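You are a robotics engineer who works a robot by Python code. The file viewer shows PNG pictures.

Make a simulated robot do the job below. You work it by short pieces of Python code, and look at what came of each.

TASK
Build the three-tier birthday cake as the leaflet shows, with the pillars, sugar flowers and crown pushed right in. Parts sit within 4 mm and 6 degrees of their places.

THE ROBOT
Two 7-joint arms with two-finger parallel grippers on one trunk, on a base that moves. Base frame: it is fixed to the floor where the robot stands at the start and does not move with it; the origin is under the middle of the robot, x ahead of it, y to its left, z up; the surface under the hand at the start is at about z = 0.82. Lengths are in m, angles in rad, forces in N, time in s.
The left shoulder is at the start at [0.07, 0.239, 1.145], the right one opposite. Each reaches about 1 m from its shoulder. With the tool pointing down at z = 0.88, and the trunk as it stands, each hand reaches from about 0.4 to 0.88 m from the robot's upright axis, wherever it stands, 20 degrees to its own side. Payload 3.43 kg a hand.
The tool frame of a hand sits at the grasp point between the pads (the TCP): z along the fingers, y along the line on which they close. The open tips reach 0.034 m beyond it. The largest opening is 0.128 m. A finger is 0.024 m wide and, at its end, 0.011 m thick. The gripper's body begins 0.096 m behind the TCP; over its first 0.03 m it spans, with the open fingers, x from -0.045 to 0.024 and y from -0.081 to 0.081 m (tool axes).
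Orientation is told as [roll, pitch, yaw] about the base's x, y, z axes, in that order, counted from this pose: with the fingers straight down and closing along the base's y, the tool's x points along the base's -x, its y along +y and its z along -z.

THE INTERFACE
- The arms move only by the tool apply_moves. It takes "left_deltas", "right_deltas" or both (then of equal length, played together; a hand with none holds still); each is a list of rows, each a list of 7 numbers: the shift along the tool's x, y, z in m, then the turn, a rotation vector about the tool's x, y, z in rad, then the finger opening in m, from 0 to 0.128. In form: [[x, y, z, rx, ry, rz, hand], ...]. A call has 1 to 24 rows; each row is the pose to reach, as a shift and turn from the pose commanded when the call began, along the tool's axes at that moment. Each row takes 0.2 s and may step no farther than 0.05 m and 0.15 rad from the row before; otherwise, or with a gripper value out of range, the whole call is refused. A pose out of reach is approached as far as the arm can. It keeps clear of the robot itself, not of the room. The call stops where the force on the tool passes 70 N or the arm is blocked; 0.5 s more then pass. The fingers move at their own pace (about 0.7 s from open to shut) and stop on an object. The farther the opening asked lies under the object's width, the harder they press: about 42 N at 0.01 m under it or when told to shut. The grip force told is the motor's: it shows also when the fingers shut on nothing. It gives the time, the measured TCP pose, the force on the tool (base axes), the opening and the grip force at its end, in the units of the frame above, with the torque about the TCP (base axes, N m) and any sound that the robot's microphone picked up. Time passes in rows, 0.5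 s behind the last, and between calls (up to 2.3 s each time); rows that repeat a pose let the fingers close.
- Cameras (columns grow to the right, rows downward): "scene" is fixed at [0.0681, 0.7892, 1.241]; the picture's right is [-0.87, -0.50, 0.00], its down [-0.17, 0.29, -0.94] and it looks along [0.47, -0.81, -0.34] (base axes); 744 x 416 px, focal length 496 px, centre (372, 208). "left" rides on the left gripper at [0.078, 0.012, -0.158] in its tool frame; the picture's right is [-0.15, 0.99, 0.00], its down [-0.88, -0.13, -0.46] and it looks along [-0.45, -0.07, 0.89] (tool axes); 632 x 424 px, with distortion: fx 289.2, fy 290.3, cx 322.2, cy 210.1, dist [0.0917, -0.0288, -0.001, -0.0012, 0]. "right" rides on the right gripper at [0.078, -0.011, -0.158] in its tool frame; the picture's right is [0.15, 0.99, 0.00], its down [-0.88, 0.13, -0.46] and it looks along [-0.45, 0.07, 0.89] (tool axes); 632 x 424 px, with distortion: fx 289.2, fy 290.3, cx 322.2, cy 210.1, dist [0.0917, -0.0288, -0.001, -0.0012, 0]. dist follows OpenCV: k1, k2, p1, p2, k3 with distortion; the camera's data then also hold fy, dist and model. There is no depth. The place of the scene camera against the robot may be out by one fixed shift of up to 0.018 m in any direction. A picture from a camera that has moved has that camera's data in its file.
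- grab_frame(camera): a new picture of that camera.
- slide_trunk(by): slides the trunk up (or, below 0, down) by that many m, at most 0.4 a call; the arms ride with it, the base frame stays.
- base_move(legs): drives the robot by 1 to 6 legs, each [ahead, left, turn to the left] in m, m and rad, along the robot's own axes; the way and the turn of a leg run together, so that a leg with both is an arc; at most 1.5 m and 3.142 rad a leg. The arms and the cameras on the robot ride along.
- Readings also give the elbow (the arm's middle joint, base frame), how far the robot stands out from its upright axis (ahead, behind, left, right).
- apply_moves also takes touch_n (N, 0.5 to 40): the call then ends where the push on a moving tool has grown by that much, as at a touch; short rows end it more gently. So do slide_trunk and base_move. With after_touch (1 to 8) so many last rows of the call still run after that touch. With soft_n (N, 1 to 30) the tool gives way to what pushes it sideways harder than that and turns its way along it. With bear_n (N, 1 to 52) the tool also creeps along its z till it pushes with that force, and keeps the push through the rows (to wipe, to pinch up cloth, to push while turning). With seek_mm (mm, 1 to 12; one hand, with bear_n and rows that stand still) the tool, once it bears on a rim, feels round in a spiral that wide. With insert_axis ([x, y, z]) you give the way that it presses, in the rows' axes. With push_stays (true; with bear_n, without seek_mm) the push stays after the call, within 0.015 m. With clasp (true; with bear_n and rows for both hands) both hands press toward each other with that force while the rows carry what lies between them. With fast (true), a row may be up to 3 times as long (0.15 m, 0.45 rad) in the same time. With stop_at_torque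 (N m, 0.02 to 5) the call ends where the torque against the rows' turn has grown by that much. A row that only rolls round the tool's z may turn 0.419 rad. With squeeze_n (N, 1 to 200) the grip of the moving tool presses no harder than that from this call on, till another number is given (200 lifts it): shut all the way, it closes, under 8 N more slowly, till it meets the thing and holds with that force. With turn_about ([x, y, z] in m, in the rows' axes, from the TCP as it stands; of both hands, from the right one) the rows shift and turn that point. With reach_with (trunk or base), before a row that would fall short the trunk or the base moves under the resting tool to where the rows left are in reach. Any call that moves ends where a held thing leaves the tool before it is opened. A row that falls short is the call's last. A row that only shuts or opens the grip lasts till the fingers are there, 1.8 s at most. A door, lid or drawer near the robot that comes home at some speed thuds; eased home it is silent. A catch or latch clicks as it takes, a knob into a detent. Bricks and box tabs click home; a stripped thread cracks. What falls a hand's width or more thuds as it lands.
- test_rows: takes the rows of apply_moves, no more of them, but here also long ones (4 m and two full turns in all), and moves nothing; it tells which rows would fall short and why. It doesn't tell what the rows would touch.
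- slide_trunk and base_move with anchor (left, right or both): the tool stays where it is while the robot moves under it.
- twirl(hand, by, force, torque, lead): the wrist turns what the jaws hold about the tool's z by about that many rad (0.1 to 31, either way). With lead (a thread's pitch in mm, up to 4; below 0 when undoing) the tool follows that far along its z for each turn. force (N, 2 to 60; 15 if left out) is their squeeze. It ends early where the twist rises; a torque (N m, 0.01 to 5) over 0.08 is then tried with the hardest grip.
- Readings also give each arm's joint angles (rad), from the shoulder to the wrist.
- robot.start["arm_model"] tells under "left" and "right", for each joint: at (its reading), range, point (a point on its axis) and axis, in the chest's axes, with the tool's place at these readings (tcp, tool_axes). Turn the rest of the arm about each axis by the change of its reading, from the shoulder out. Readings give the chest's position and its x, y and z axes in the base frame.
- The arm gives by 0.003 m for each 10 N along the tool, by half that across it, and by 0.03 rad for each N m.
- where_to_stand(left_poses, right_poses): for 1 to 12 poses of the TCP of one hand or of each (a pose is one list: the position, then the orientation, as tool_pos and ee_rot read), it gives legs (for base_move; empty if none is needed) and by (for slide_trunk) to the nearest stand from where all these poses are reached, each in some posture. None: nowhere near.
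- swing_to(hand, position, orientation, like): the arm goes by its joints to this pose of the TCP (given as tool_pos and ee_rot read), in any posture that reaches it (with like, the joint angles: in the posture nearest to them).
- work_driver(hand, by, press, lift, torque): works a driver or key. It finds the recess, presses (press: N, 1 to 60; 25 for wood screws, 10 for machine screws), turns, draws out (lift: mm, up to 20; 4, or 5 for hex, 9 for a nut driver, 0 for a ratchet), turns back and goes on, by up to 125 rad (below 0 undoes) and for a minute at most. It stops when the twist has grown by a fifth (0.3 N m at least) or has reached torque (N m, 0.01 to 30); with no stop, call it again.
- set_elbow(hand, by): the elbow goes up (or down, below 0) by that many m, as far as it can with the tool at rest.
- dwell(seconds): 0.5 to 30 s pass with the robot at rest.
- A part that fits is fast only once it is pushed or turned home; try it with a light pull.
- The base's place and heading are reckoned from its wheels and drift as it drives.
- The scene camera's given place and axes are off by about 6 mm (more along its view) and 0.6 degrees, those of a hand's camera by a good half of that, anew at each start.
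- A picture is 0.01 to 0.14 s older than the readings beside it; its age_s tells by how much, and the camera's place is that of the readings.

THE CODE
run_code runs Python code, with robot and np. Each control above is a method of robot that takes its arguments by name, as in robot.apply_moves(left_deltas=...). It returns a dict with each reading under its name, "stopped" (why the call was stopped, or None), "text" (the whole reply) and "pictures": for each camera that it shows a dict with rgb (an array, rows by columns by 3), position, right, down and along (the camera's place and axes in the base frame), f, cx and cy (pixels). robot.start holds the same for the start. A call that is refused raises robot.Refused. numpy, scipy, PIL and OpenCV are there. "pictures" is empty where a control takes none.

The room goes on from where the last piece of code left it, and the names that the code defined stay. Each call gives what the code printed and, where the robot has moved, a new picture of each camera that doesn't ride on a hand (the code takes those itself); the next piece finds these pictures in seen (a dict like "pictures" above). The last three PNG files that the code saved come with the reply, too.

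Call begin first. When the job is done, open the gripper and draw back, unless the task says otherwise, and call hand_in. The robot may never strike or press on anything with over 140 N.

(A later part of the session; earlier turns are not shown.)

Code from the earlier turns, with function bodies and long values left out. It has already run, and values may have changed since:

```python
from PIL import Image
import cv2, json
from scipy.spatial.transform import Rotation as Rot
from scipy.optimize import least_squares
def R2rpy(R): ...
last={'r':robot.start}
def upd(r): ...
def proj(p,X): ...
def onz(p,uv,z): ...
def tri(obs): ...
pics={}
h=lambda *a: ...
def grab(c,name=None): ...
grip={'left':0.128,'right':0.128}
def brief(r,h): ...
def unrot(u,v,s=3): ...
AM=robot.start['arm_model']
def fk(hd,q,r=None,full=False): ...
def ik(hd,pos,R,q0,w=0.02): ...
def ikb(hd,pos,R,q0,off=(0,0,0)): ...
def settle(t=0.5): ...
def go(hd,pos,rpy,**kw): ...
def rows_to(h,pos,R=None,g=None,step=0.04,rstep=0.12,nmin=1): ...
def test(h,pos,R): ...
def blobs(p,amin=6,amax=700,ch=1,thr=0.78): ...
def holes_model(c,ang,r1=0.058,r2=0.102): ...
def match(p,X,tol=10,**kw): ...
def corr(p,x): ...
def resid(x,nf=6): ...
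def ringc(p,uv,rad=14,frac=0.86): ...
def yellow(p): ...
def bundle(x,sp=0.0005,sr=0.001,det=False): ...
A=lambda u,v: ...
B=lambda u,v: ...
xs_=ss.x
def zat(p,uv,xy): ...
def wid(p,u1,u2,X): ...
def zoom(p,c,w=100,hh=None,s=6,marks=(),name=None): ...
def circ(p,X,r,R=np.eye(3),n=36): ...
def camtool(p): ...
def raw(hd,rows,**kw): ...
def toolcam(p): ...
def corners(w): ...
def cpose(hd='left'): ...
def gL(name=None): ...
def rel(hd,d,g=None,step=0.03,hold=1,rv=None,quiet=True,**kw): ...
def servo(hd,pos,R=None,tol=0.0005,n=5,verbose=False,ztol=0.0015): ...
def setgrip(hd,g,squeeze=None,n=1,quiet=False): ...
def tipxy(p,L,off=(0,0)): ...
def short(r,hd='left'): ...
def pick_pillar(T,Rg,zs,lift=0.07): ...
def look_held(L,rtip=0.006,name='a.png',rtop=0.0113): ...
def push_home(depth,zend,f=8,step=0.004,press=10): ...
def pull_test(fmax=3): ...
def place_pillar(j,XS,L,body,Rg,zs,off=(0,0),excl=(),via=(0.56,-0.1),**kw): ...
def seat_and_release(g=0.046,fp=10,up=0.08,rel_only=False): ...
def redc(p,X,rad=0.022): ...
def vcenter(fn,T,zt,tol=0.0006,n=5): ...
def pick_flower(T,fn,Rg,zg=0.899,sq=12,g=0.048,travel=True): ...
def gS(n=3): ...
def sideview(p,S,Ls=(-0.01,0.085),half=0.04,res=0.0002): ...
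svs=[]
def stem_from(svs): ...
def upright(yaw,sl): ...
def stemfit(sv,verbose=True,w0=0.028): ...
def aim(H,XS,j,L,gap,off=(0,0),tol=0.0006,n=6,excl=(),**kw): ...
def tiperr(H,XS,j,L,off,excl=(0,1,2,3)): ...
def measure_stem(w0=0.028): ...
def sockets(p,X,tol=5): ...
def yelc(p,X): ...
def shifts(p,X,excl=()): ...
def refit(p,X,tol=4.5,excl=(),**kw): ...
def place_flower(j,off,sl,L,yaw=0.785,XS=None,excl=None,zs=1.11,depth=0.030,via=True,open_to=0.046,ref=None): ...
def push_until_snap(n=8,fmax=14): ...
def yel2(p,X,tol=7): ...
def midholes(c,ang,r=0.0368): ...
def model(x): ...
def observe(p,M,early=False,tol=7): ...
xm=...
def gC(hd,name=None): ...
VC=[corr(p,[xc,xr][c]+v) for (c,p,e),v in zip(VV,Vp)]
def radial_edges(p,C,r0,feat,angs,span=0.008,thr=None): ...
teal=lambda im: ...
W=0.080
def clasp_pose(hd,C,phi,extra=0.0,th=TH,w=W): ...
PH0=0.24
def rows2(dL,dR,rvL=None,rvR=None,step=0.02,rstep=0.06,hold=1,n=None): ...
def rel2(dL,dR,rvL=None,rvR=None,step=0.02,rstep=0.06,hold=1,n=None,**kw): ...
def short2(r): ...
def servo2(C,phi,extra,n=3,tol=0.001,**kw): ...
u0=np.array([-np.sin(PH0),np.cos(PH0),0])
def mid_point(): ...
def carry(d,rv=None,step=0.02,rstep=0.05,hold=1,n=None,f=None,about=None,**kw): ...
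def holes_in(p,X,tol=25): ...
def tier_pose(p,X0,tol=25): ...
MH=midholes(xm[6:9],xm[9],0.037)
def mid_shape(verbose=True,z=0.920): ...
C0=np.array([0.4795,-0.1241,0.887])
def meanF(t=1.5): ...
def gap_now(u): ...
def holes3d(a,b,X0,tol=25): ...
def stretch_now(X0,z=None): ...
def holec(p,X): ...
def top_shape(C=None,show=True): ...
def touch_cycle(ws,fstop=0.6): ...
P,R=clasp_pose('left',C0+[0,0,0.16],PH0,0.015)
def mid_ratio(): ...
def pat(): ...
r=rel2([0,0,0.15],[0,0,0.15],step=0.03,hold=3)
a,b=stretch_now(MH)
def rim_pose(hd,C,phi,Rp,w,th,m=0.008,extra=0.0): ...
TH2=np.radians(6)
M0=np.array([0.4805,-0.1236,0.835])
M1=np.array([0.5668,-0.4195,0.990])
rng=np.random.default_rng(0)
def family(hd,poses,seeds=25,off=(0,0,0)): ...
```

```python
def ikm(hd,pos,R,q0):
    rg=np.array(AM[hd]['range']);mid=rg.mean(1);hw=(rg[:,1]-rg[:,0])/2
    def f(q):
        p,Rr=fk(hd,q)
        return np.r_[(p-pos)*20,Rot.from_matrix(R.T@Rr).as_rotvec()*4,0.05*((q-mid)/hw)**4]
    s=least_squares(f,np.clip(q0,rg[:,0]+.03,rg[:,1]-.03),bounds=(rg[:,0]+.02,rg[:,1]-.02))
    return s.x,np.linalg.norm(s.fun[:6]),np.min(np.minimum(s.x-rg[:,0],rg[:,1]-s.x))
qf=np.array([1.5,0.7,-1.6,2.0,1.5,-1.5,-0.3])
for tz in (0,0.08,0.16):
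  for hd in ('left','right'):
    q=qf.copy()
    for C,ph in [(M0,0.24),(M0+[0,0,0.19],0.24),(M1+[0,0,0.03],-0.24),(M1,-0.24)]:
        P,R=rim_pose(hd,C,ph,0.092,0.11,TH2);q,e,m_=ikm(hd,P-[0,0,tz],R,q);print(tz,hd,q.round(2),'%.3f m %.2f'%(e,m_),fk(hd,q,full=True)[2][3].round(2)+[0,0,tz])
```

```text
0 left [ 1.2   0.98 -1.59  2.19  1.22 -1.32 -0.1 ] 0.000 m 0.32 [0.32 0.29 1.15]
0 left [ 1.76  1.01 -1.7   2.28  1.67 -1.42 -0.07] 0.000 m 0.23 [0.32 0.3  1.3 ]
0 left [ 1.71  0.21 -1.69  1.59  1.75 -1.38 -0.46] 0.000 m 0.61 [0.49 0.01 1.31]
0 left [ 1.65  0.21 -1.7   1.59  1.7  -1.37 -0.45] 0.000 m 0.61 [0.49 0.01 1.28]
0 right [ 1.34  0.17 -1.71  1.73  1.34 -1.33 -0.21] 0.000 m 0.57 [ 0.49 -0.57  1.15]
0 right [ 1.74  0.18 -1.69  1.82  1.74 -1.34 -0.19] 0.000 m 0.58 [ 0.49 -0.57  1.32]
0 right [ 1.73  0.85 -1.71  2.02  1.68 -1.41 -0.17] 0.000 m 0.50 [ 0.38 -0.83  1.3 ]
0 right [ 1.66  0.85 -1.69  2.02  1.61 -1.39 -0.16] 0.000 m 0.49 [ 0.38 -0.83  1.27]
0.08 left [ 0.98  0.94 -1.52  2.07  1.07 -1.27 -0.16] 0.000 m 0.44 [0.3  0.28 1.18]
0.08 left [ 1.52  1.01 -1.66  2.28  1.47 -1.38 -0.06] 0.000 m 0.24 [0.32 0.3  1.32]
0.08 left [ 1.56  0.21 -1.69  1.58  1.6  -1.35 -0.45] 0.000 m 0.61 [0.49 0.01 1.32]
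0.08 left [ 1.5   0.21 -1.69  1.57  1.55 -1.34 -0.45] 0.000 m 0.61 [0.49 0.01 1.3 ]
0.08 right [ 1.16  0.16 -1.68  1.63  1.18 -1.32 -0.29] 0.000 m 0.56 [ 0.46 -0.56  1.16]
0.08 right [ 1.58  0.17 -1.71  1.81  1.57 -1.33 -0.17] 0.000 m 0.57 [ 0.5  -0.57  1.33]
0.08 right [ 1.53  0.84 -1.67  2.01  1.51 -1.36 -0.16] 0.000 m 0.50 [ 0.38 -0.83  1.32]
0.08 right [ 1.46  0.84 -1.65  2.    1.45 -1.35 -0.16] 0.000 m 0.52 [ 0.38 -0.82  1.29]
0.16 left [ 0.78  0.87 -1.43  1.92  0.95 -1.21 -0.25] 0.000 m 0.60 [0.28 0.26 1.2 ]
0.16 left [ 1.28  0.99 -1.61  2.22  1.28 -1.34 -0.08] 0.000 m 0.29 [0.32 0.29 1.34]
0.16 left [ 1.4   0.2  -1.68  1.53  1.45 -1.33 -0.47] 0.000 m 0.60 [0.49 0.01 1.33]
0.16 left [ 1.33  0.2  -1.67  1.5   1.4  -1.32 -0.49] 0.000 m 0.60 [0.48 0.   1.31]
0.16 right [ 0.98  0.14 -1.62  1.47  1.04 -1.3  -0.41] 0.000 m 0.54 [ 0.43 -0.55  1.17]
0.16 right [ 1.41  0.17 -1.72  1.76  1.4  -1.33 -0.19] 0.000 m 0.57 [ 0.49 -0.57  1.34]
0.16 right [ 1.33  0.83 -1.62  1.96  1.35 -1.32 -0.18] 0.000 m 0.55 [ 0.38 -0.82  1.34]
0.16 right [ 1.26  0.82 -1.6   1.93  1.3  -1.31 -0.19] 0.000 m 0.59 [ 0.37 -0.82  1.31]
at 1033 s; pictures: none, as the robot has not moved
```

```python
r=rel2([0.02,0.10,0.22],[0.0,-0.42,0.22],step=0.04,hold=1);short2(r)
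for hd,P in (('left',[0.50,0.08,1.28]),('right',[0.50,-0.66,1.28])):
    R=rim_pose(hd,M0,0.0,0.092,0.11,TH2)[1];q,e,m_=ikm(hd,np.array(P),R,qf);print(q.round(2),e,m_)
    try:
        r=upd(robot.swing_to(hand=hd,position=P,orientation=[float(v) for v in R2rpy(R)],like=[float(v) for v in q]));brief(r,hd);print(r[hd+'_joint angles'],r.get('heard'))
    except robot.Refused as ex: print('refused',ex)
```

```text
L [0.473, 0.082, 1.2771] [-0.2, 0.3, 0.6] 0.0801  R [0.5021, -0.6493, 1.2777] [-0.8, 1.2, -0.2] 0.0804 None None
[ 2.34  1.04 -1.88  1.8   2.1  -1.76 -0.79] 0.00045064807644968035 0.24449260426754527
left t 1043.0 pos [0.4989 0.0787 1.2811] rpy [ 0.    -0.109 -1.571] F [-0.4, -0.2, 0.9] T [-0.01, 0.0, 0.0] w 0.0801 gf 0.1 stop None
[2.274, 1.059, -1.777, 1.82, 2.087, -1.803, -0.763] None
[ 2.35  1.05 -1.88  1.81  2.1  -1.77 -0.79] 0.000456292323228922 0.23945567171632276
right t 1049.6 pos [ 0.4984 -0.6597  1.2799] rpy [-0.002 -0.109  1.566] F [0.6, 0.4, 0.1] T [0.0, -0.01, 0.01] w 0.0804 gf 0.1 stop None
[2.279, 1.072, -1.772, 1.82, 2.086, -1.815, -0.754] None
at 1050 s; pictures: scene
```

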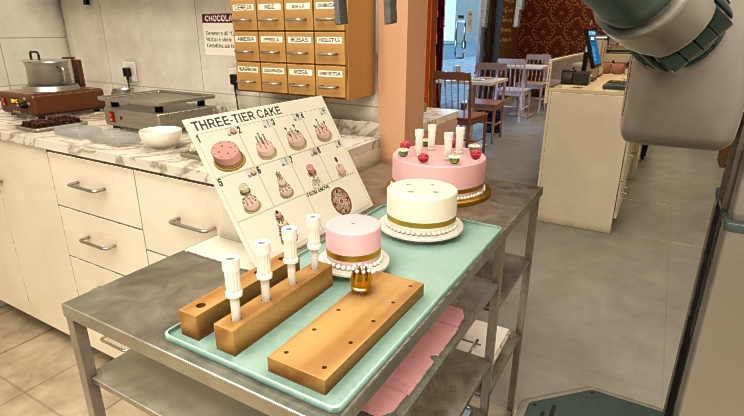

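```python
def ortho(p,x0,x1,y0,y1,z,res=0.0003,grid=0.02):
    xs=np.arange(x1,x0,-res);ys=np.arange(y1,y0,-res)
    X=np.stack([np.repeat(xs[:,None],len(ys),1),np.repeat(ys[None],len(xs),0),np.full((len(xs),len(ys)),z)],-1)
    uv=proj(p,X.reshape(-1,3)).reshape(len(xs),len(ys),2).astype(np.float32)
    im=cv2.remap(p['rgb'],uv[...,0],uv[...,1],cv2.INTER_CUBIC)
    for gx in np.arange(np.ceil(x0/grid)*grid,x1,grid):
        i=int((x1-gx)/res);im[min(i,len(xs)-1),::6]=(255,0,0);cv2.putText(im,'%.2f'%gx,(2,i-2),0,0.4,(255,0,0),1)
    for gy in np.arange(np.ceil(y0/grid)*grid,y1,grid):
        j=int((y1-gy)/res);im[::6,min(j,len(ys)-1)]=(255,0,0);cv2.putText(im,'%.2f'%gy,(j+2,12),0,0.4,(255,0,0),1)
    return im
ims=[ortho(p,0.32,0.64,-0.26,-0.14,0.828) for p in (VC[15],VC[17],a,b)]
Image.fromarray(np.hstack(ims)).save('a.png')
print([p['position'] for p in (VC[15],VC[17],a,b)])
```

```text
[array([ 0.4515, -0.2706,  1.3171]), array([ 0.4579, -0.1925,  1.2176]), array([ 0.4428, -0.0093,  1.2327]), array([ 0.4928, -0.2438,  1.2267])]
at 1050 s; pictures: a.png
```

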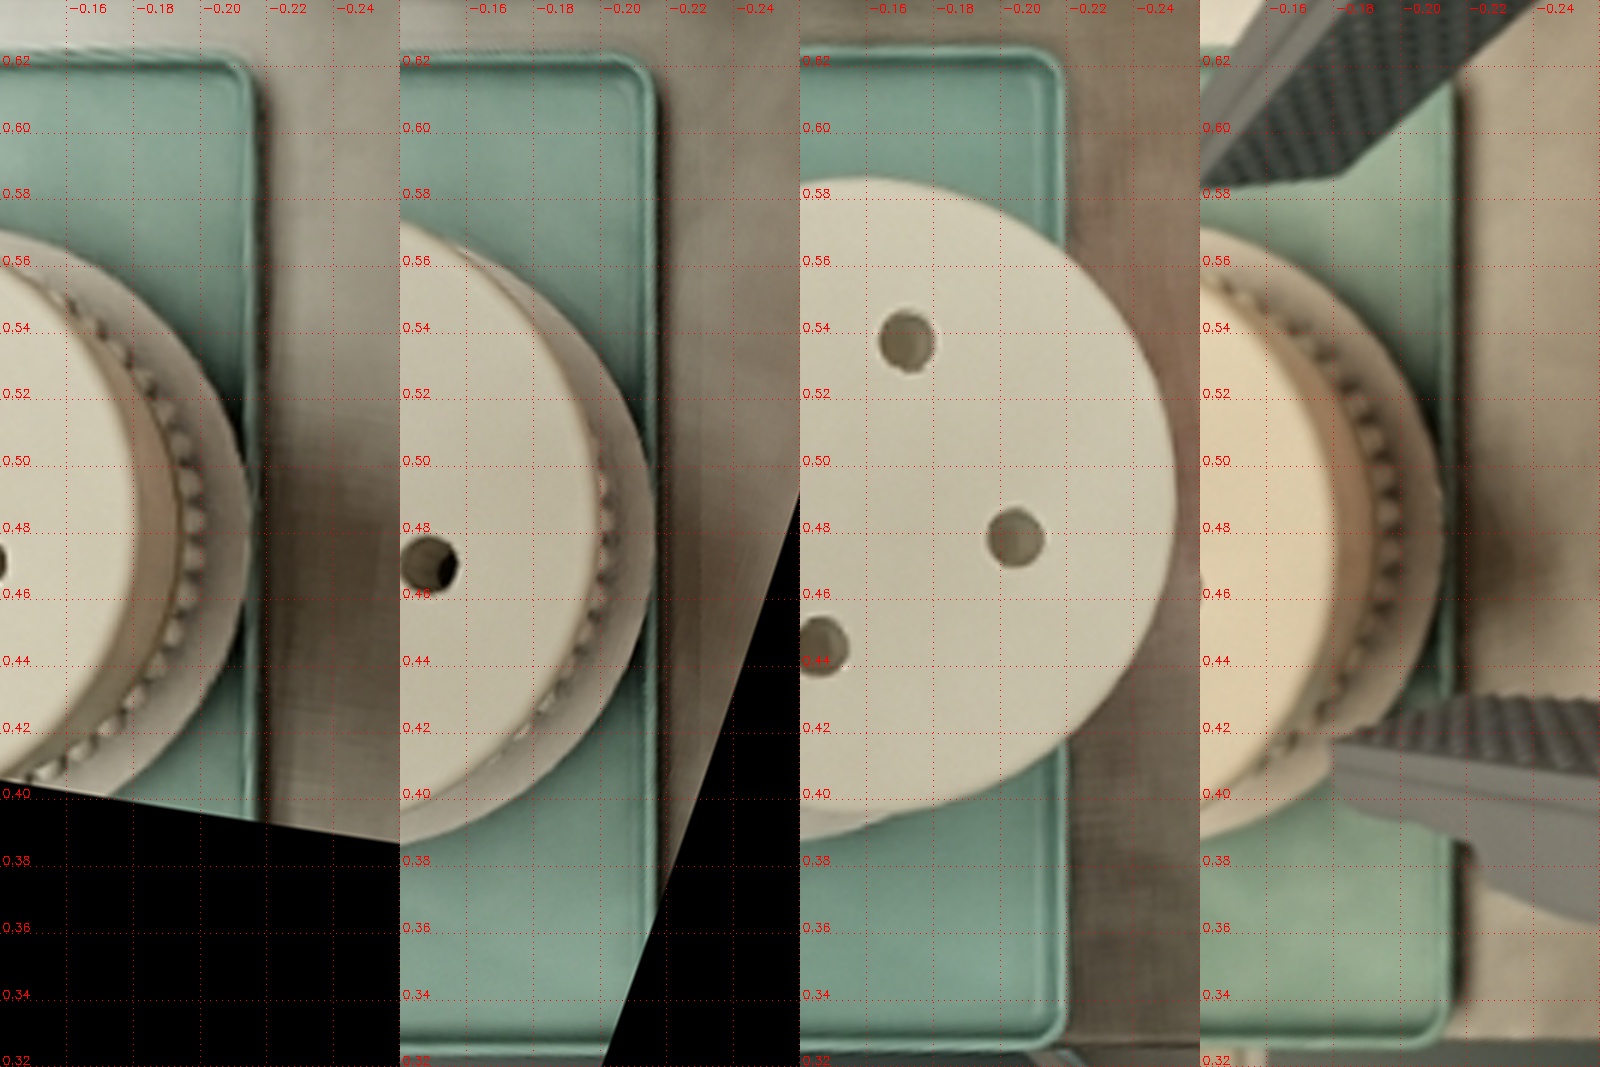

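```python
W2=0.116;PH=0.12
def tipz(hd):
    p,R=cpose(hd);return [round(float((p+R@[sx*0.012,sy*grip[hd]/2,0.034])[2]),4) for sx in(-1,1) for sy in(-1,1)]
for hd in ('left','right'):
    P,R=rim_pose(hd,M0+[0,0,0.22],PH,0.092,W2,TH2,extra=0.010);go(hd,P,R,g=W2,quiet=True,hold=2)
def servo3(C,phi,Rp,w,extra,n=3,tol=0.001,th=TH2,m=0.008,**kw):
    for i in range(n+1):
        d={};rv={}
        for hd in ('left','right'):
            P,R=rim_pose(hd,C,phi,Rp,w,th,m,extra);p,Rc=cpose(hd);d[hd]=P-p;rv[hd]=Rot.from_matrix(R@Rc.T).as_rotvec()
        print('  err',d['left']*1000,d['right']*1000,rv['left'],rv['right'])
        if i==n or (max(np.linalg.norm(v) for v in d.values())<tol and max(np.linalg.norm(v) for v in rv.values())<0.008): break
        f=lambda v:v*(1 if np.linalg.norm(v)>0.002 else (0.7 if np.linalg.norm(v)>tol*0.7 else 0))
        g=lambda v:v*0.8 if np.linalg.norm(v)>0.007 else None
        r=rel2(f(d['left']),f(d['right']),g(rv['left']),g(rv['right']),hold=2,**kw)
        if r['stopped']: print(r['stopped']);break
servo3(M0+[0,0,0.12],PH,0.092,W2,0.010,n=1)
a=gC('left');b=gC('right')
servo3(M0+[0,0,0.025],PH,0.092,W2,0.010,n=2,touch_n=4)
print(last['r']['left_joint angles'],last['r']['right_joint angles'])
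c=gC('left');d=gC('right')
Image.fromarray(np.vstack([np.hstack([a['rgb'],b['rgb']]),np.hstack([c['rgb'],d['rgb']])])).resize((1896,1272)).save('a.png')
```

```text
err [ -3.6064  -1.1453 -97.6214] [  1.817   -1.0061 -97.4165] [-0.0033  0.0027  0.0019] [ 0.0043 -0.0021 -0.0057]
  err [ 1.2556 -0.6133  0.4957] [-0.7753  2.6885 -0.8086] [-0.0024  0.0037  0.0008] [ 0.0051 -0.0048 -0.0046]
  err [  1.2556  -0.6133 -94.5043] [ -0.7753   2.6885 -95.8086] [-0.0024  0.0037  0.0008] [ 0.0051 -0.0048 -0.0046]
  err [ 1.4897  0.2909 -0.5438] [-0.2345 -1.6567 -0.4032] [-0.0031  0.0022  0.002 ] [0.0007 0.0038 0.0039]
  err [ 0.3312  1.2672 -0.029 ] [-0.2806  0.1069  0.0205] [-0.0032  0.0017  0.0017] [0.0001 0.0031 0.0055]
[1.628, 0.939, -2.073, 2.189, 1.333, -1.08, -0.173] [1.656, 0.108, -2.053, 1.826, 1.524, -0.988, 0.026]
at 1063 s; pictures: scene, a.png
```

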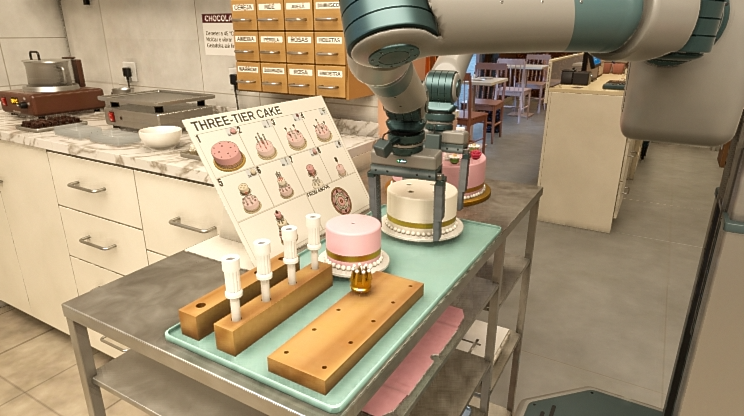

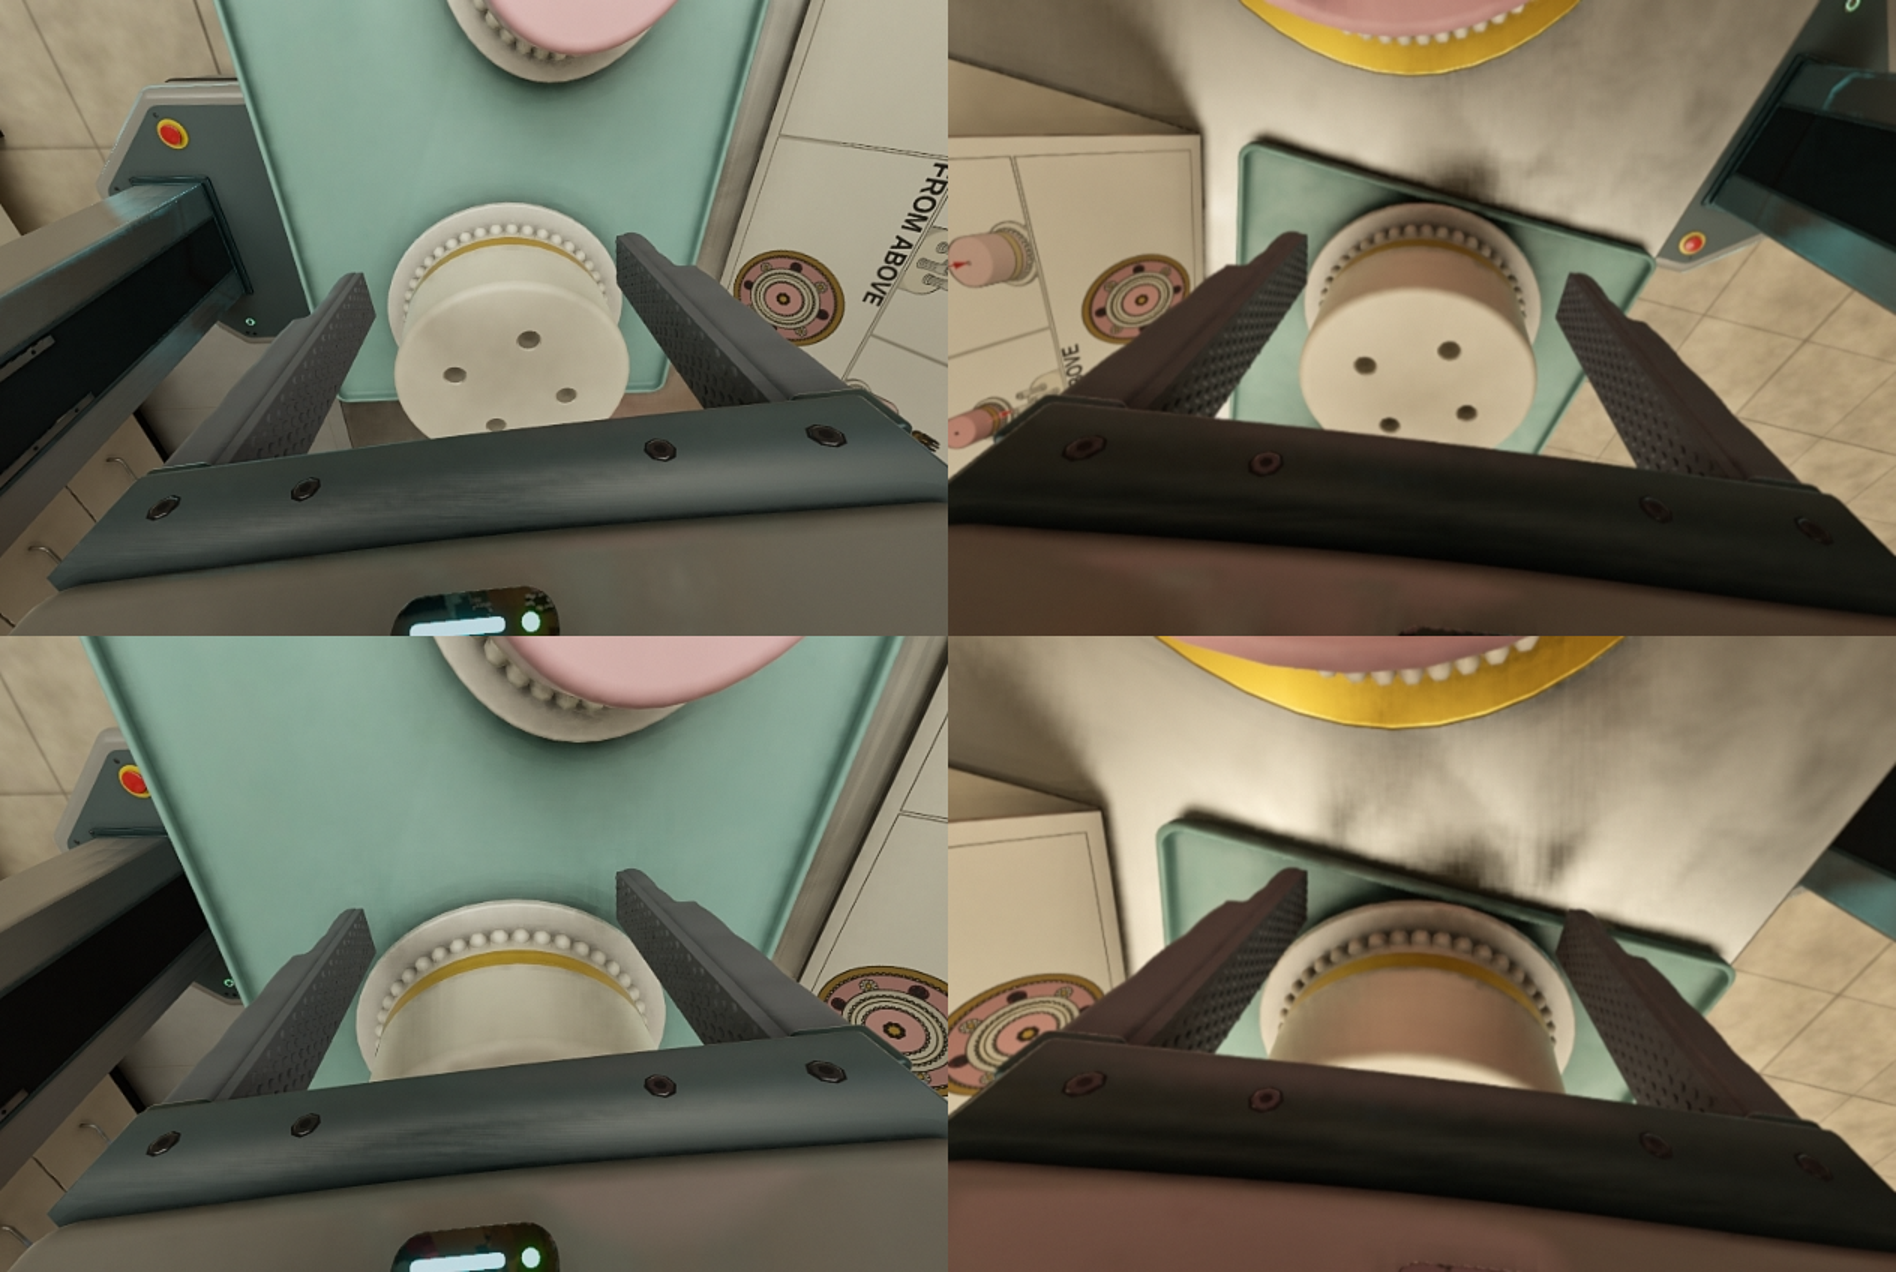

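```python
for hd in ('left','right'):
    print(hd,tipz(hd))
    r=rel(hd,[0,0,-0.032],step=0.002,touch_n=2.5,hold=0);short(r,hd);print(tipz(hd))
    r=rel(hd,[0,0,0.003],step=0.002,hold=2);short(r,hd);print(tipz(hd))
c=gC('left');d=gC('right')
Image.fromarray(np.hstack([zoom(p,(325,200),280,170,3) for p in (c,d)])).save('a.png')
```

```text
left [0.8519, 0.8521, 0.8495, 0.8497]
  z 0.8601 F [-0.7, 0.3, 1.3] T [-0.05, 0.12, 0.02] w 0.116 stopped in row 17 (left hand): the force on the tool changed by as much as was asked; the commanded pose now lies on the row's line, as far along as the tool got []
[0.8268, 0.8271, 0.8243, 0.8246]
  z 0.8621 F [0.0, 0.9, 0.1] T [0.0, 0.0, -0.01] w 0.1161 None []
[0.829, 0.8296, 0.8265, 0.8271]
right [0.8524, 0.852, 0.8499, 0.8495]
  z 0.8670 F [0.1, 0.0, -1.2] T [0.02, 0.01, -0.01] w 0.1164 stopped in row 11 (right hand): the force on the tool changed by as much as was asked; the commanded pose now lies on the row's line, as far along as the tool got []
[0.8357, 0.8352, 0.8332, 0.8327]
  z 0.8697 F [0.0, 0.1, 0.4] T [0.02, 0.03, 0.02] w 0.1164 None []
[0.8368, 0.8364, 0.8343, 0.8339]
at 1072 s; pictures: scene, a.png
```

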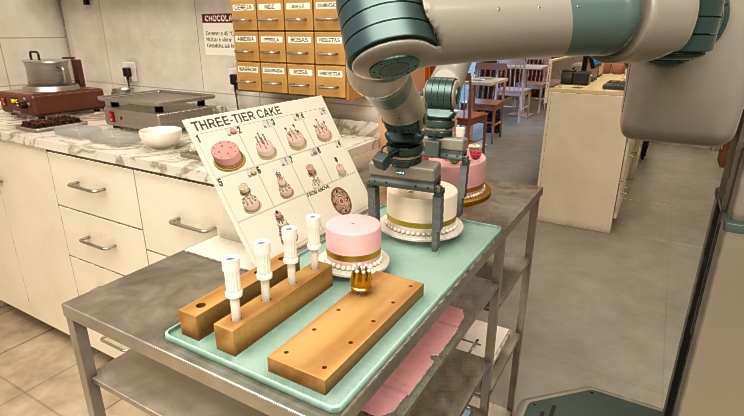

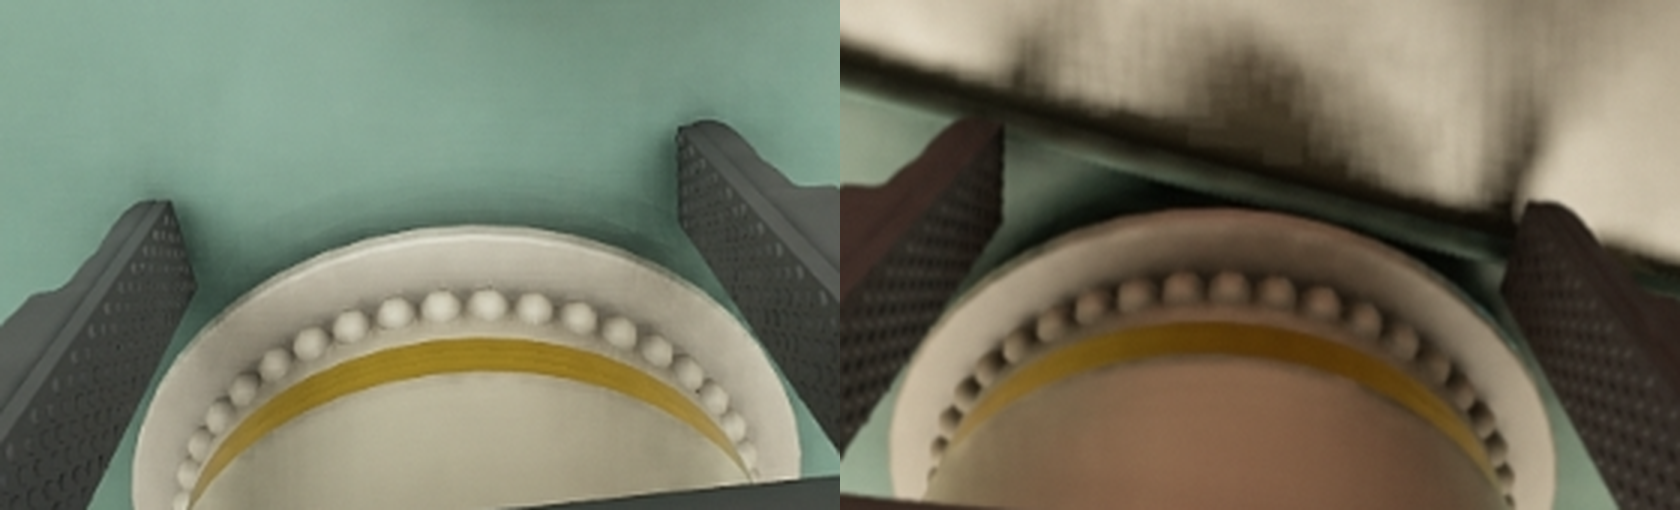

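```python
rel('left',[0,0.028,0.002],step=0.01)
rel('right',[0,0,0.0008],hold=2);print(tipz('right'))
for i in range(4):
    r=rel('right',[0,0.009,0],step=0.002,touch_n=10,hold=1);short(r,'right');print(tipz('right'),r['right_torque'])
    if r['stopped']: break
    tz=tipz('right')[0]
    if abs(tz-0.8372)>0.0009: rel('right',[0,0,(0.8372-tz)*0.7],hold=1)
c=gC('left');d=gC('right')
Image.fromarray(np.hstack([zoom(p,(325,190),280,190,3) for p in (c,d)])).save('a.png')
```

```text
[0.8384, 0.8379, 0.8359, 0.8355]
  z 0.8696 F [0.2, -0.2, -0.1] T [-0.02, -0.01, 0.02] w 0.1164 None []
[0.8365, 0.8363, 0.834, 0.8339] [-0.02, -0.01, 0.02]
  z 0.8697 F [-2.7, -5.6, 0.9] T [-0.16, 0.1, 0.23] w 0.1171 None []
[0.8368, 0.8371, 0.8345, 0.8347] [-0.16, 0.1, 0.23]
  z 0.8702 F [0.7, -8.7, 2.5] T [-0.2, -0.02, 0.08] w 0.1171 None []
[0.8366, 0.8363, 0.8343, 0.834] [-0.2, -0.02, 0.08]
  z 0.8714 F [1.0, 0.8, 0.4] T [-0.02, -0.04, -0.04] w 0.1163 stopped in row 6 (right hand): the force on the tool changed by as much as was asked; the commanded pose now lies on the row's line, as far along as the tool got []
[0.8381, 0.8379, 0.8359, 0.8357] [-0.02, -0.04, -0.04]
at 1080 s; pictures: scene, a.png
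```

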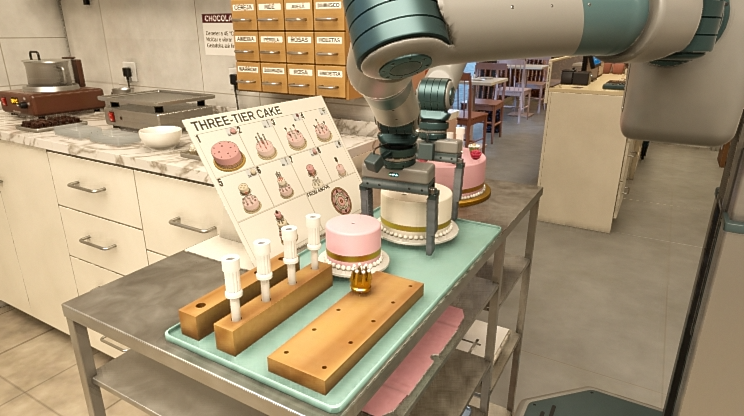

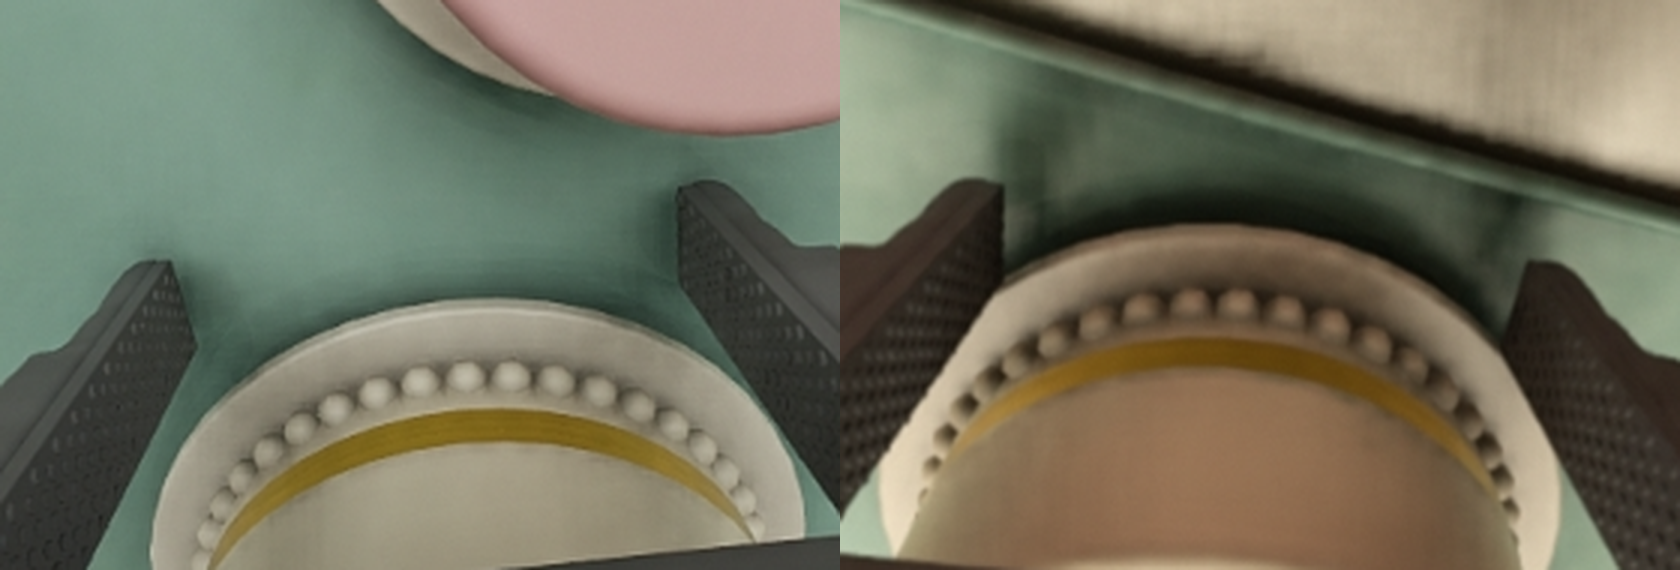

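```python
def plate_pts(p,C,Rp,hd,phi,span=0.012,half=0.62,feat=teal,thr=None):
    a0=phi+np.pi/2+(0 if hd=='left' else np.pi)
    E=radial_edges(p,C,Rp,feat,a0+np.linspace(-half,half,41),span=span,thr=thr)
    return np.array([[C[0]+rr*np.cos(a),C[1]+rr*np.sin(a)] for a,rr,u in E]),E
lum=lambda im:im.mean(2)
def plate_fit(C,Rp,phi,ps=None,half=0.55):
    out=[]
    for k,hd in enumerate(('left','right')):
        p=gC(hd) if ps is None else ps[k]
        P,E=plate_pts(p,C,Rp,hd,phi,half=half,feat=teal if hd=='left' else lum)
        s=least_squares(lambda x:(np.linalg.norm(P-x,axis=1)-Rp)/0.0003,C[:2],loss='cauchy',x_scale=0.001)
        print(' ',hd,'centre',s.x,len(P),'res %.2f'%(np.median(np.abs(s.fun))*0.3));out.append(s.x)
    return out
plate_fit(np.r_[0.4805,-0.102,0.836],0.092,PH);print(cpose('right'),cpose('left')[0])
P,R=rim_pose('right',M0,PH,0.092,W2,TH2);print(cpose('right')[0]-P)
```

```text
left centre [ 0.4833 -0.0991] 41 res 0.09
  right centre [ 0.4822 -0.1016] 41 res 0.15
(array([ 0.4923, -0.1858,  0.8707]), array([[ 0.1158, -0.9932, -0.009 ],
       [-0.9889, -0.1161,  0.0923],
       [-0.0927, -0.0018, -0.9957]])) [0.4712 0.0004 0.8637]
[0.0015 0.0233 0.0111]
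at 1080 s; pictures: none, as the robot has not moved
```

```python
MC=np.array([0.4827,-0.1003,0.8367]);u1=np.array([-np.sin(PH),np.cos(PH),0])
rel('right',-u1*0.002,hold=1)
r=rel('right',[0,0,0.8287-tipz('right')[0]],step=0.002,touch_n=3,hold=2);short(r,'right');print(tipz('right'))
servo3(MC,PH,0.092,W2,0.003,n=3,tol=0.0008,touch_n=4)
print(tipz('left'),tipz('right'))
def gap2(u):
    pl,Rl=cpose('left');pr,Rr=cpose('right');c=[-0.012,0,0.026]
    return ((pl+Rl@c)-(pr+Rr@c))@u
print('nominal',2*np.sqrt(0.092**2-(W2/2)**2))
FL0,FR0,r=meanF(2);print(FL0,FR0)
for i in range(10):
    rel2(-u1*0.001,u1*0.001,n=1,hold=2)
    FL,FR,r=meanF(1);fl,fr=(FL-FL0)@u1,-(FR-FR0)@u1
    print('gap %.4f'%gap2(u1),'FL %.2f FR %.2f'%(fl,fr),r['left_width'],r['right_width'],r['left_torque'],r['right_torque'])
    if min(fl,fr)>6: break
plate_fit(MC,0.092,PH)
c=gC('left');d=gC('right')
Image.fromarray(np.hstack([zoom(p,(325,190),280,190,3) for p in (c,d)])).save('a.png')
```

```text
z 0.8604 F [0.4, 0.1, -0.8] T [0.0, 0.03, 0.0] w 0.1163 None []
[0.8271, 0.8268, 0.8248, 0.8245]
  err [  1.6304 -10.3596  -5.0813] [1.8027 1.613  1.6694] [-0.0037  0.0024  0.0014] [0.0103 0.004  0.0049]
  err [-0.3066  0.134   1.9979] [-1.5073 -1.6635 -0.0003] [-0.0025  0.004   0.0025] [ 0.0025 -0.0032  0.0048]
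  err [-0.0463 -1.2539 -0.2724] [-1.3057  1.1072  1.5182] [-0.0017  0.0044  0.0016] [ 0.0036 -0.0024  0.0046]
  err [ 0.2337  0.781  -0.7935] [ 0.7298 -1.5913 -1.1317] [-0.0015  0.0032  0.0016] [ 0.0028 -0.0012  0.0033]
[0.8293, 0.8297, 0.8268, 0.8272] [0.8297, 0.8299, 0.8273, 0.8275]
nominal 0.142828568570857
[ 0.01  0.18 -0.08] [-0.07  0.    0.03]
gap 0.1466 FL -0.24 FR -0.21 0.1161 0.1163 [0.02, -0.02, 0.01] [0.0, -0.01, -0.03]
gap 0.1441 FL -0.04 FR 1.92 0.1161 0.1164 [0.01, -0.01, -0.04] [-0.07, -0.05, -0.07]
gap 0.1447 FL -0.34 FR 3.48 0.1161 0.1165 [0.0, -0.01, 0.0] [-0.08, 0.01, -0.08]
gap 0.1420 FL -0.31 FR 6.24 0.1161 0.1168 [0.0, 0.04, 0.02] [-0.17, 0.07, 0.04]
gap 0.1420 FL -0.28 FR 6.19 0.1161 0.1165 [0.0, 0.0, 0.0] [-0.14, -0.02, 0.0]
gap 0.1410 FL 2.84 FR 7.29 0.1161 0.1165 [0.04, 0.02, 0.02] [-0.15, 0.01, -0.12]
gap 0.1387 FL 6.50 FR 8.95 0.1167 0.1167 [0.09, 0.0, 0.03] [-0.24, 0.01, -0.16]
  left centre [ 0.4823 -0.0993] 41 res 0.05
  right centre [ 0.4818 -0.1001] 41 res 0.16
at 1099 s; pictures: scene, a.png
```

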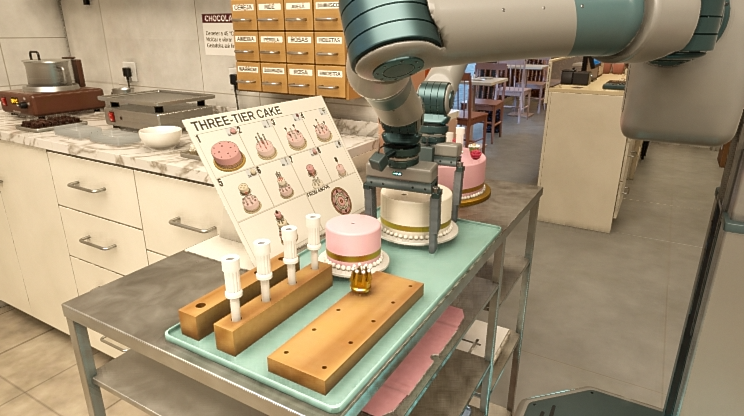

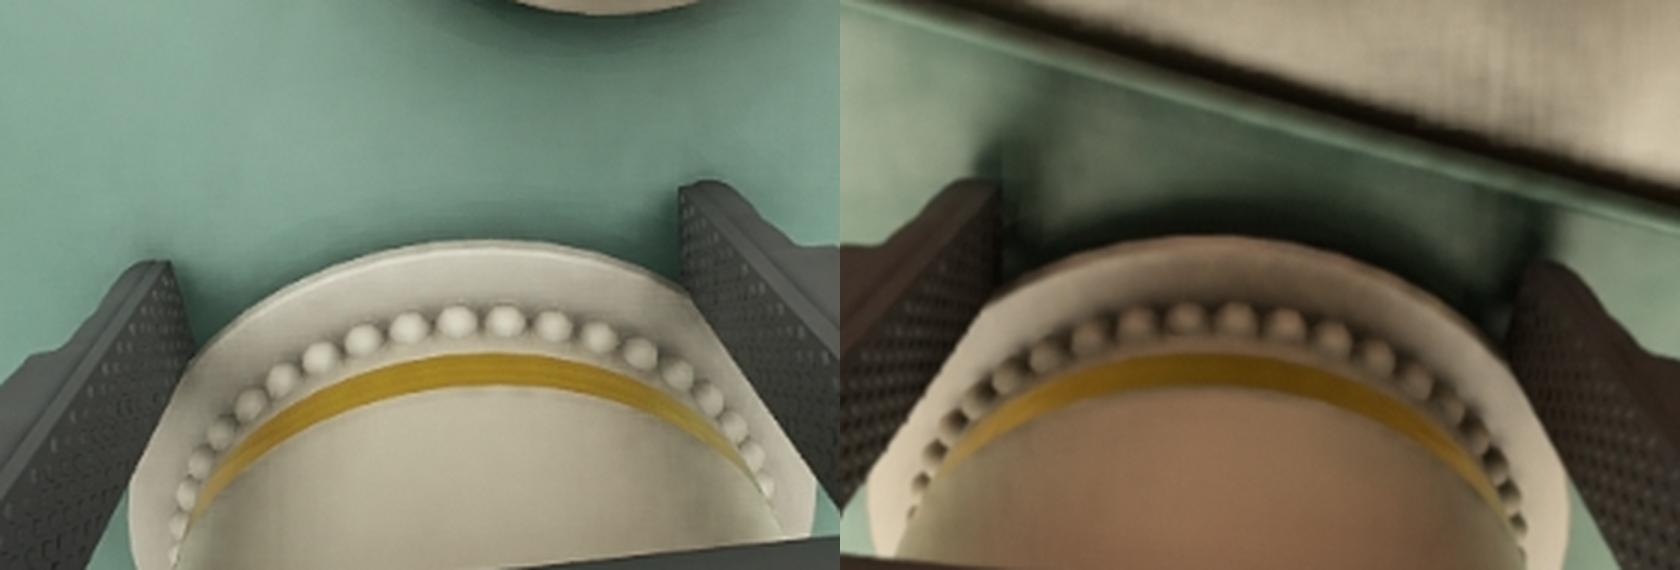

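```python
for i in range(8):
    rel2(-u1*0.001,u1*0.001,n=1,hold=2)
    FL,FR,r=meanF(1);fl,fr=(FL-FL0)@u1,-(FR-FR0)@u1
    print('gap %.4f'%gap2(u1),'FL',FL-FL0,'FR',FR-FR0,r['left_width'],r['right_width'],r['left_torque'],r['right_torque'])
    o=plate_fit(MC,0.092,PH)
    if (o[1]-o[0])@u1[:2]>0.004: print('gives');break
    if min(fl,fr)>19: break
```

```text
gap 0.1356 FL [-0.32  5.76  0.88] FR [ 0.97 -6.9   1.1 ] 0.116 0.1166 [0.29, 0.02, 0.15] [-0.23, 0.01, -0.27]
  left centre [ 0.4825 -0.1022] 41 res 0.06
  right centre [ 0.4808 -0.0986] 41 res 0.12
gap 0.1333 FL [-0.54  5.33  1.63] FR [ 1.14 -7.3   1.36] 0.116 0.1167 [0.11, -0.03, 0.25] [-0.21, -0.35, -0.33]
  left centre [ 0.4839 -0.1036] 41 res 0.10
  right centre [ 0.4815 -0.0966] 41 res 0.11
gives
at 1102 s; pictures: scene
```

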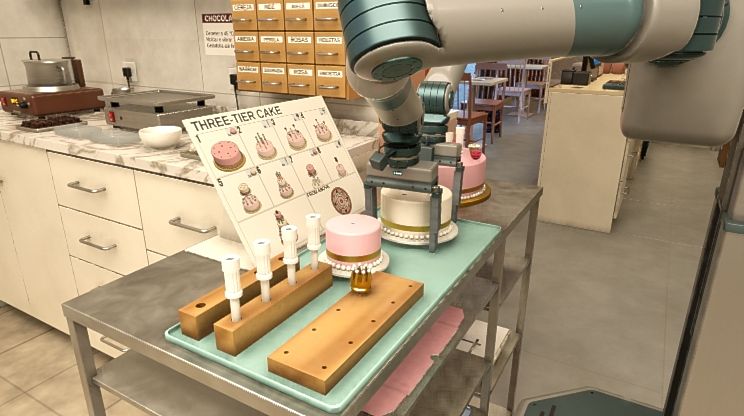

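```python
for i in range(4):
    rel2([0,0,0.001],[0,0,0.001],n=1,hold=2)
    FL,FR,r=meanF(1.5)
    print('gap %.4f'%gap2(u1),'FL',FL-FL0,'FR',FR-FR0,tipz('left')[0],tipz('right')[0])
o=plate_fit(MC,0.092,PH)
c=gC('left');d=gC('right')
Image.fromarray(np.hstack([zoom(p,(325,190),280,190,3) for p in (c,d)])).save('a.png')
```

```text
gap 0.1322 FL [-0.37  4.66  1.03] FR [ 1.41 -5.59  0.27] 0.8293 0.8312
gap 0.1322 FL [ 0.04  4.29 -0.72] FR [ 1.15 -4.56 -1.54] 0.8298 0.8317
gap 0.1324 FL [-0.33  4.26 -0.87] FR [ 0.94 -4.76 -0.53] 0.8311 0.8326
gap 0.1312 FL [ 0.43  3.41 -1.09] FR [ 1.29 -4.1  -0.63] 0.8317 0.8352
  left centre [ 0.4838 -0.1048] 41 res 0.14
  right centre [ 0.48   -0.0945] 41 res 0.15
at 1111 s; pictures: scene, a.png
```

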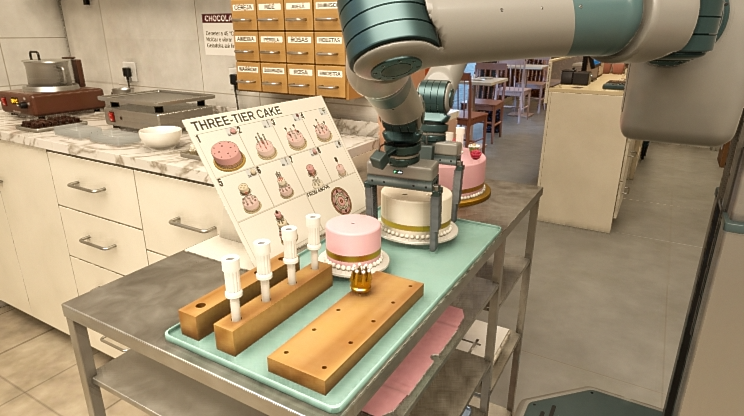

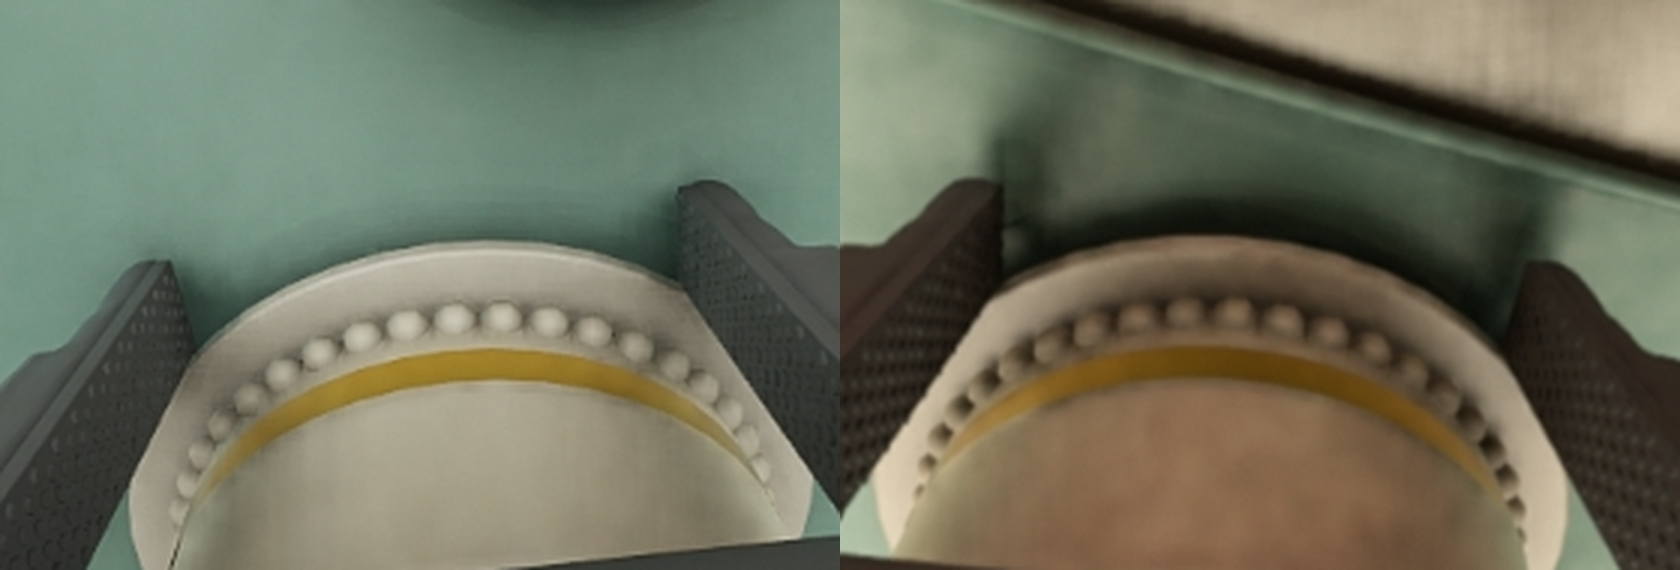

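```python
rel2([0,0,-0.002],[0,0,-0.004],n=2,hold=1)
for i in range(16):
    rel2(u1*0.0006,-u1*0.0006,n=1,hold=1)
    FL,FR,r=meanF(2);fl,fr=(FL-FL0)@u1,-(FR-FR0)@u1
    print('gap %.4f'%gap2(u1),'FL %.2f FR %.2f'%(fl,fr),tipz('left')[0],tipz('right')[0])
    if max(fl,fr)<0.25: break
o=plate_fit(MC,0.092,PH)
rel2(u1*0.002,-u1*0.002,n=1,hold=2);settle(1)
o=plate_fit(MC,0.092,PH)
```

```text
gap 0.1361 FL 7.74 FR 7.87 0.8309 0.8324
gap 0.1355 FL 4.68 FR 4.08 0.8307 0.8314
gap 0.1351 FL 4.19 FR 2.86 0.8307 0.8314
gap 0.1352 FL 3.18 FR 1.49 0.8307 0.8301
gap 0.1367 FL 1.35 FR 0.67 0.8313 0.8306
gap 0.1378 FL 0.50 FR 1.04 0.8306 0.8306
gap 0.1413 FL 0.34 FR 0.61 0.83 0.8305
gap 0.1412 FL 0.83 FR 0.48 0.83 0.8293
gap 0.1424 FL 1.71 FR 0.05 0.8311 0.8315
gap 0.1438 FL 0.02 FR -0.07 0.8303 0.8302
  left centre [ 0.4818 -0.0985] 41 res 0.07
  right centre [ 0.4821 -0.1027] 41 res 0.14
  left centre [ 0.4826 -0.099 ] 41 res 0.08
  right centre [ 0.4806 -0.1012] 41 res 0.12
at 1139 s; pictures: scene
```

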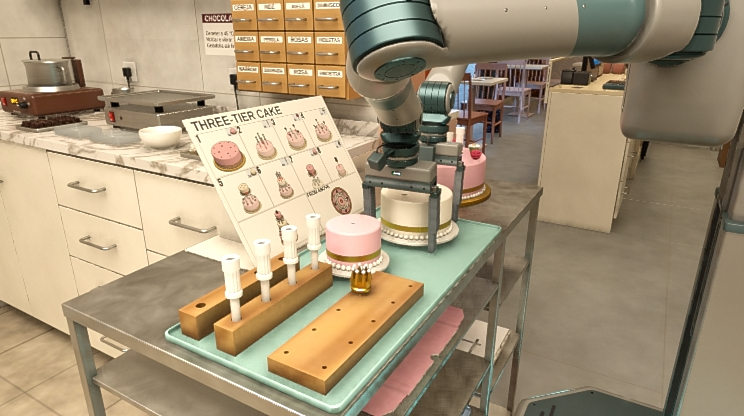

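```python
rel2(u1*0.008,-u1*0.008,n=2,hold=1)
r=rel2([0,0,0.20],[0,0,0.20],step=0.03,hold=3);short2(r)
MH=midholes([0.482,-0.1003,0.92],xm[9],0.037)
a,b=stretch_now(MH)
for p in (a,b): print(tier_pose(p,MH))
sv=svs[1]
Image.fromarray(zoom(pics['S0'],(240,95),170,190,6)).save('a.png')
print([ (u,zat(corr(pics['S0'],xs_),np.array(u),[0.5,0.44])) for u in [(193,157),(190,118),(183,42)]])
```

```text
L [0.4723, -0.006, 1.0664] [-0.7, 0.2, 0.0] 0.1161  R [0.4935, -0.1916, 1.0625] [0.3, 0.1, 0.4] 0.1164 None None
   left 4 centre [ 0.4827 -0.099 ] scale [1.0013 0.9983] ratio 0.997
   right 4 centre [ 0.4808 -0.1025] scale [0.9991 0.9939] ratio 0.995
(array([ 0.4827, -0.099 ,  0.92  , -0.2999]), 4, np.float64(0.04060862615200384))
(array([ 0.4806, -0.1019,  0.919 , -0.3036]), 4, np.float64(0.05686092746819629))
[((193, 157), np.float64(1.1081458602698653)), ((190, 118), np.float64(1.1510164464920183)), ((183, 42), np.float64(1.2285279401316178))]
at 1142 s; pictures: scene, a.png
```

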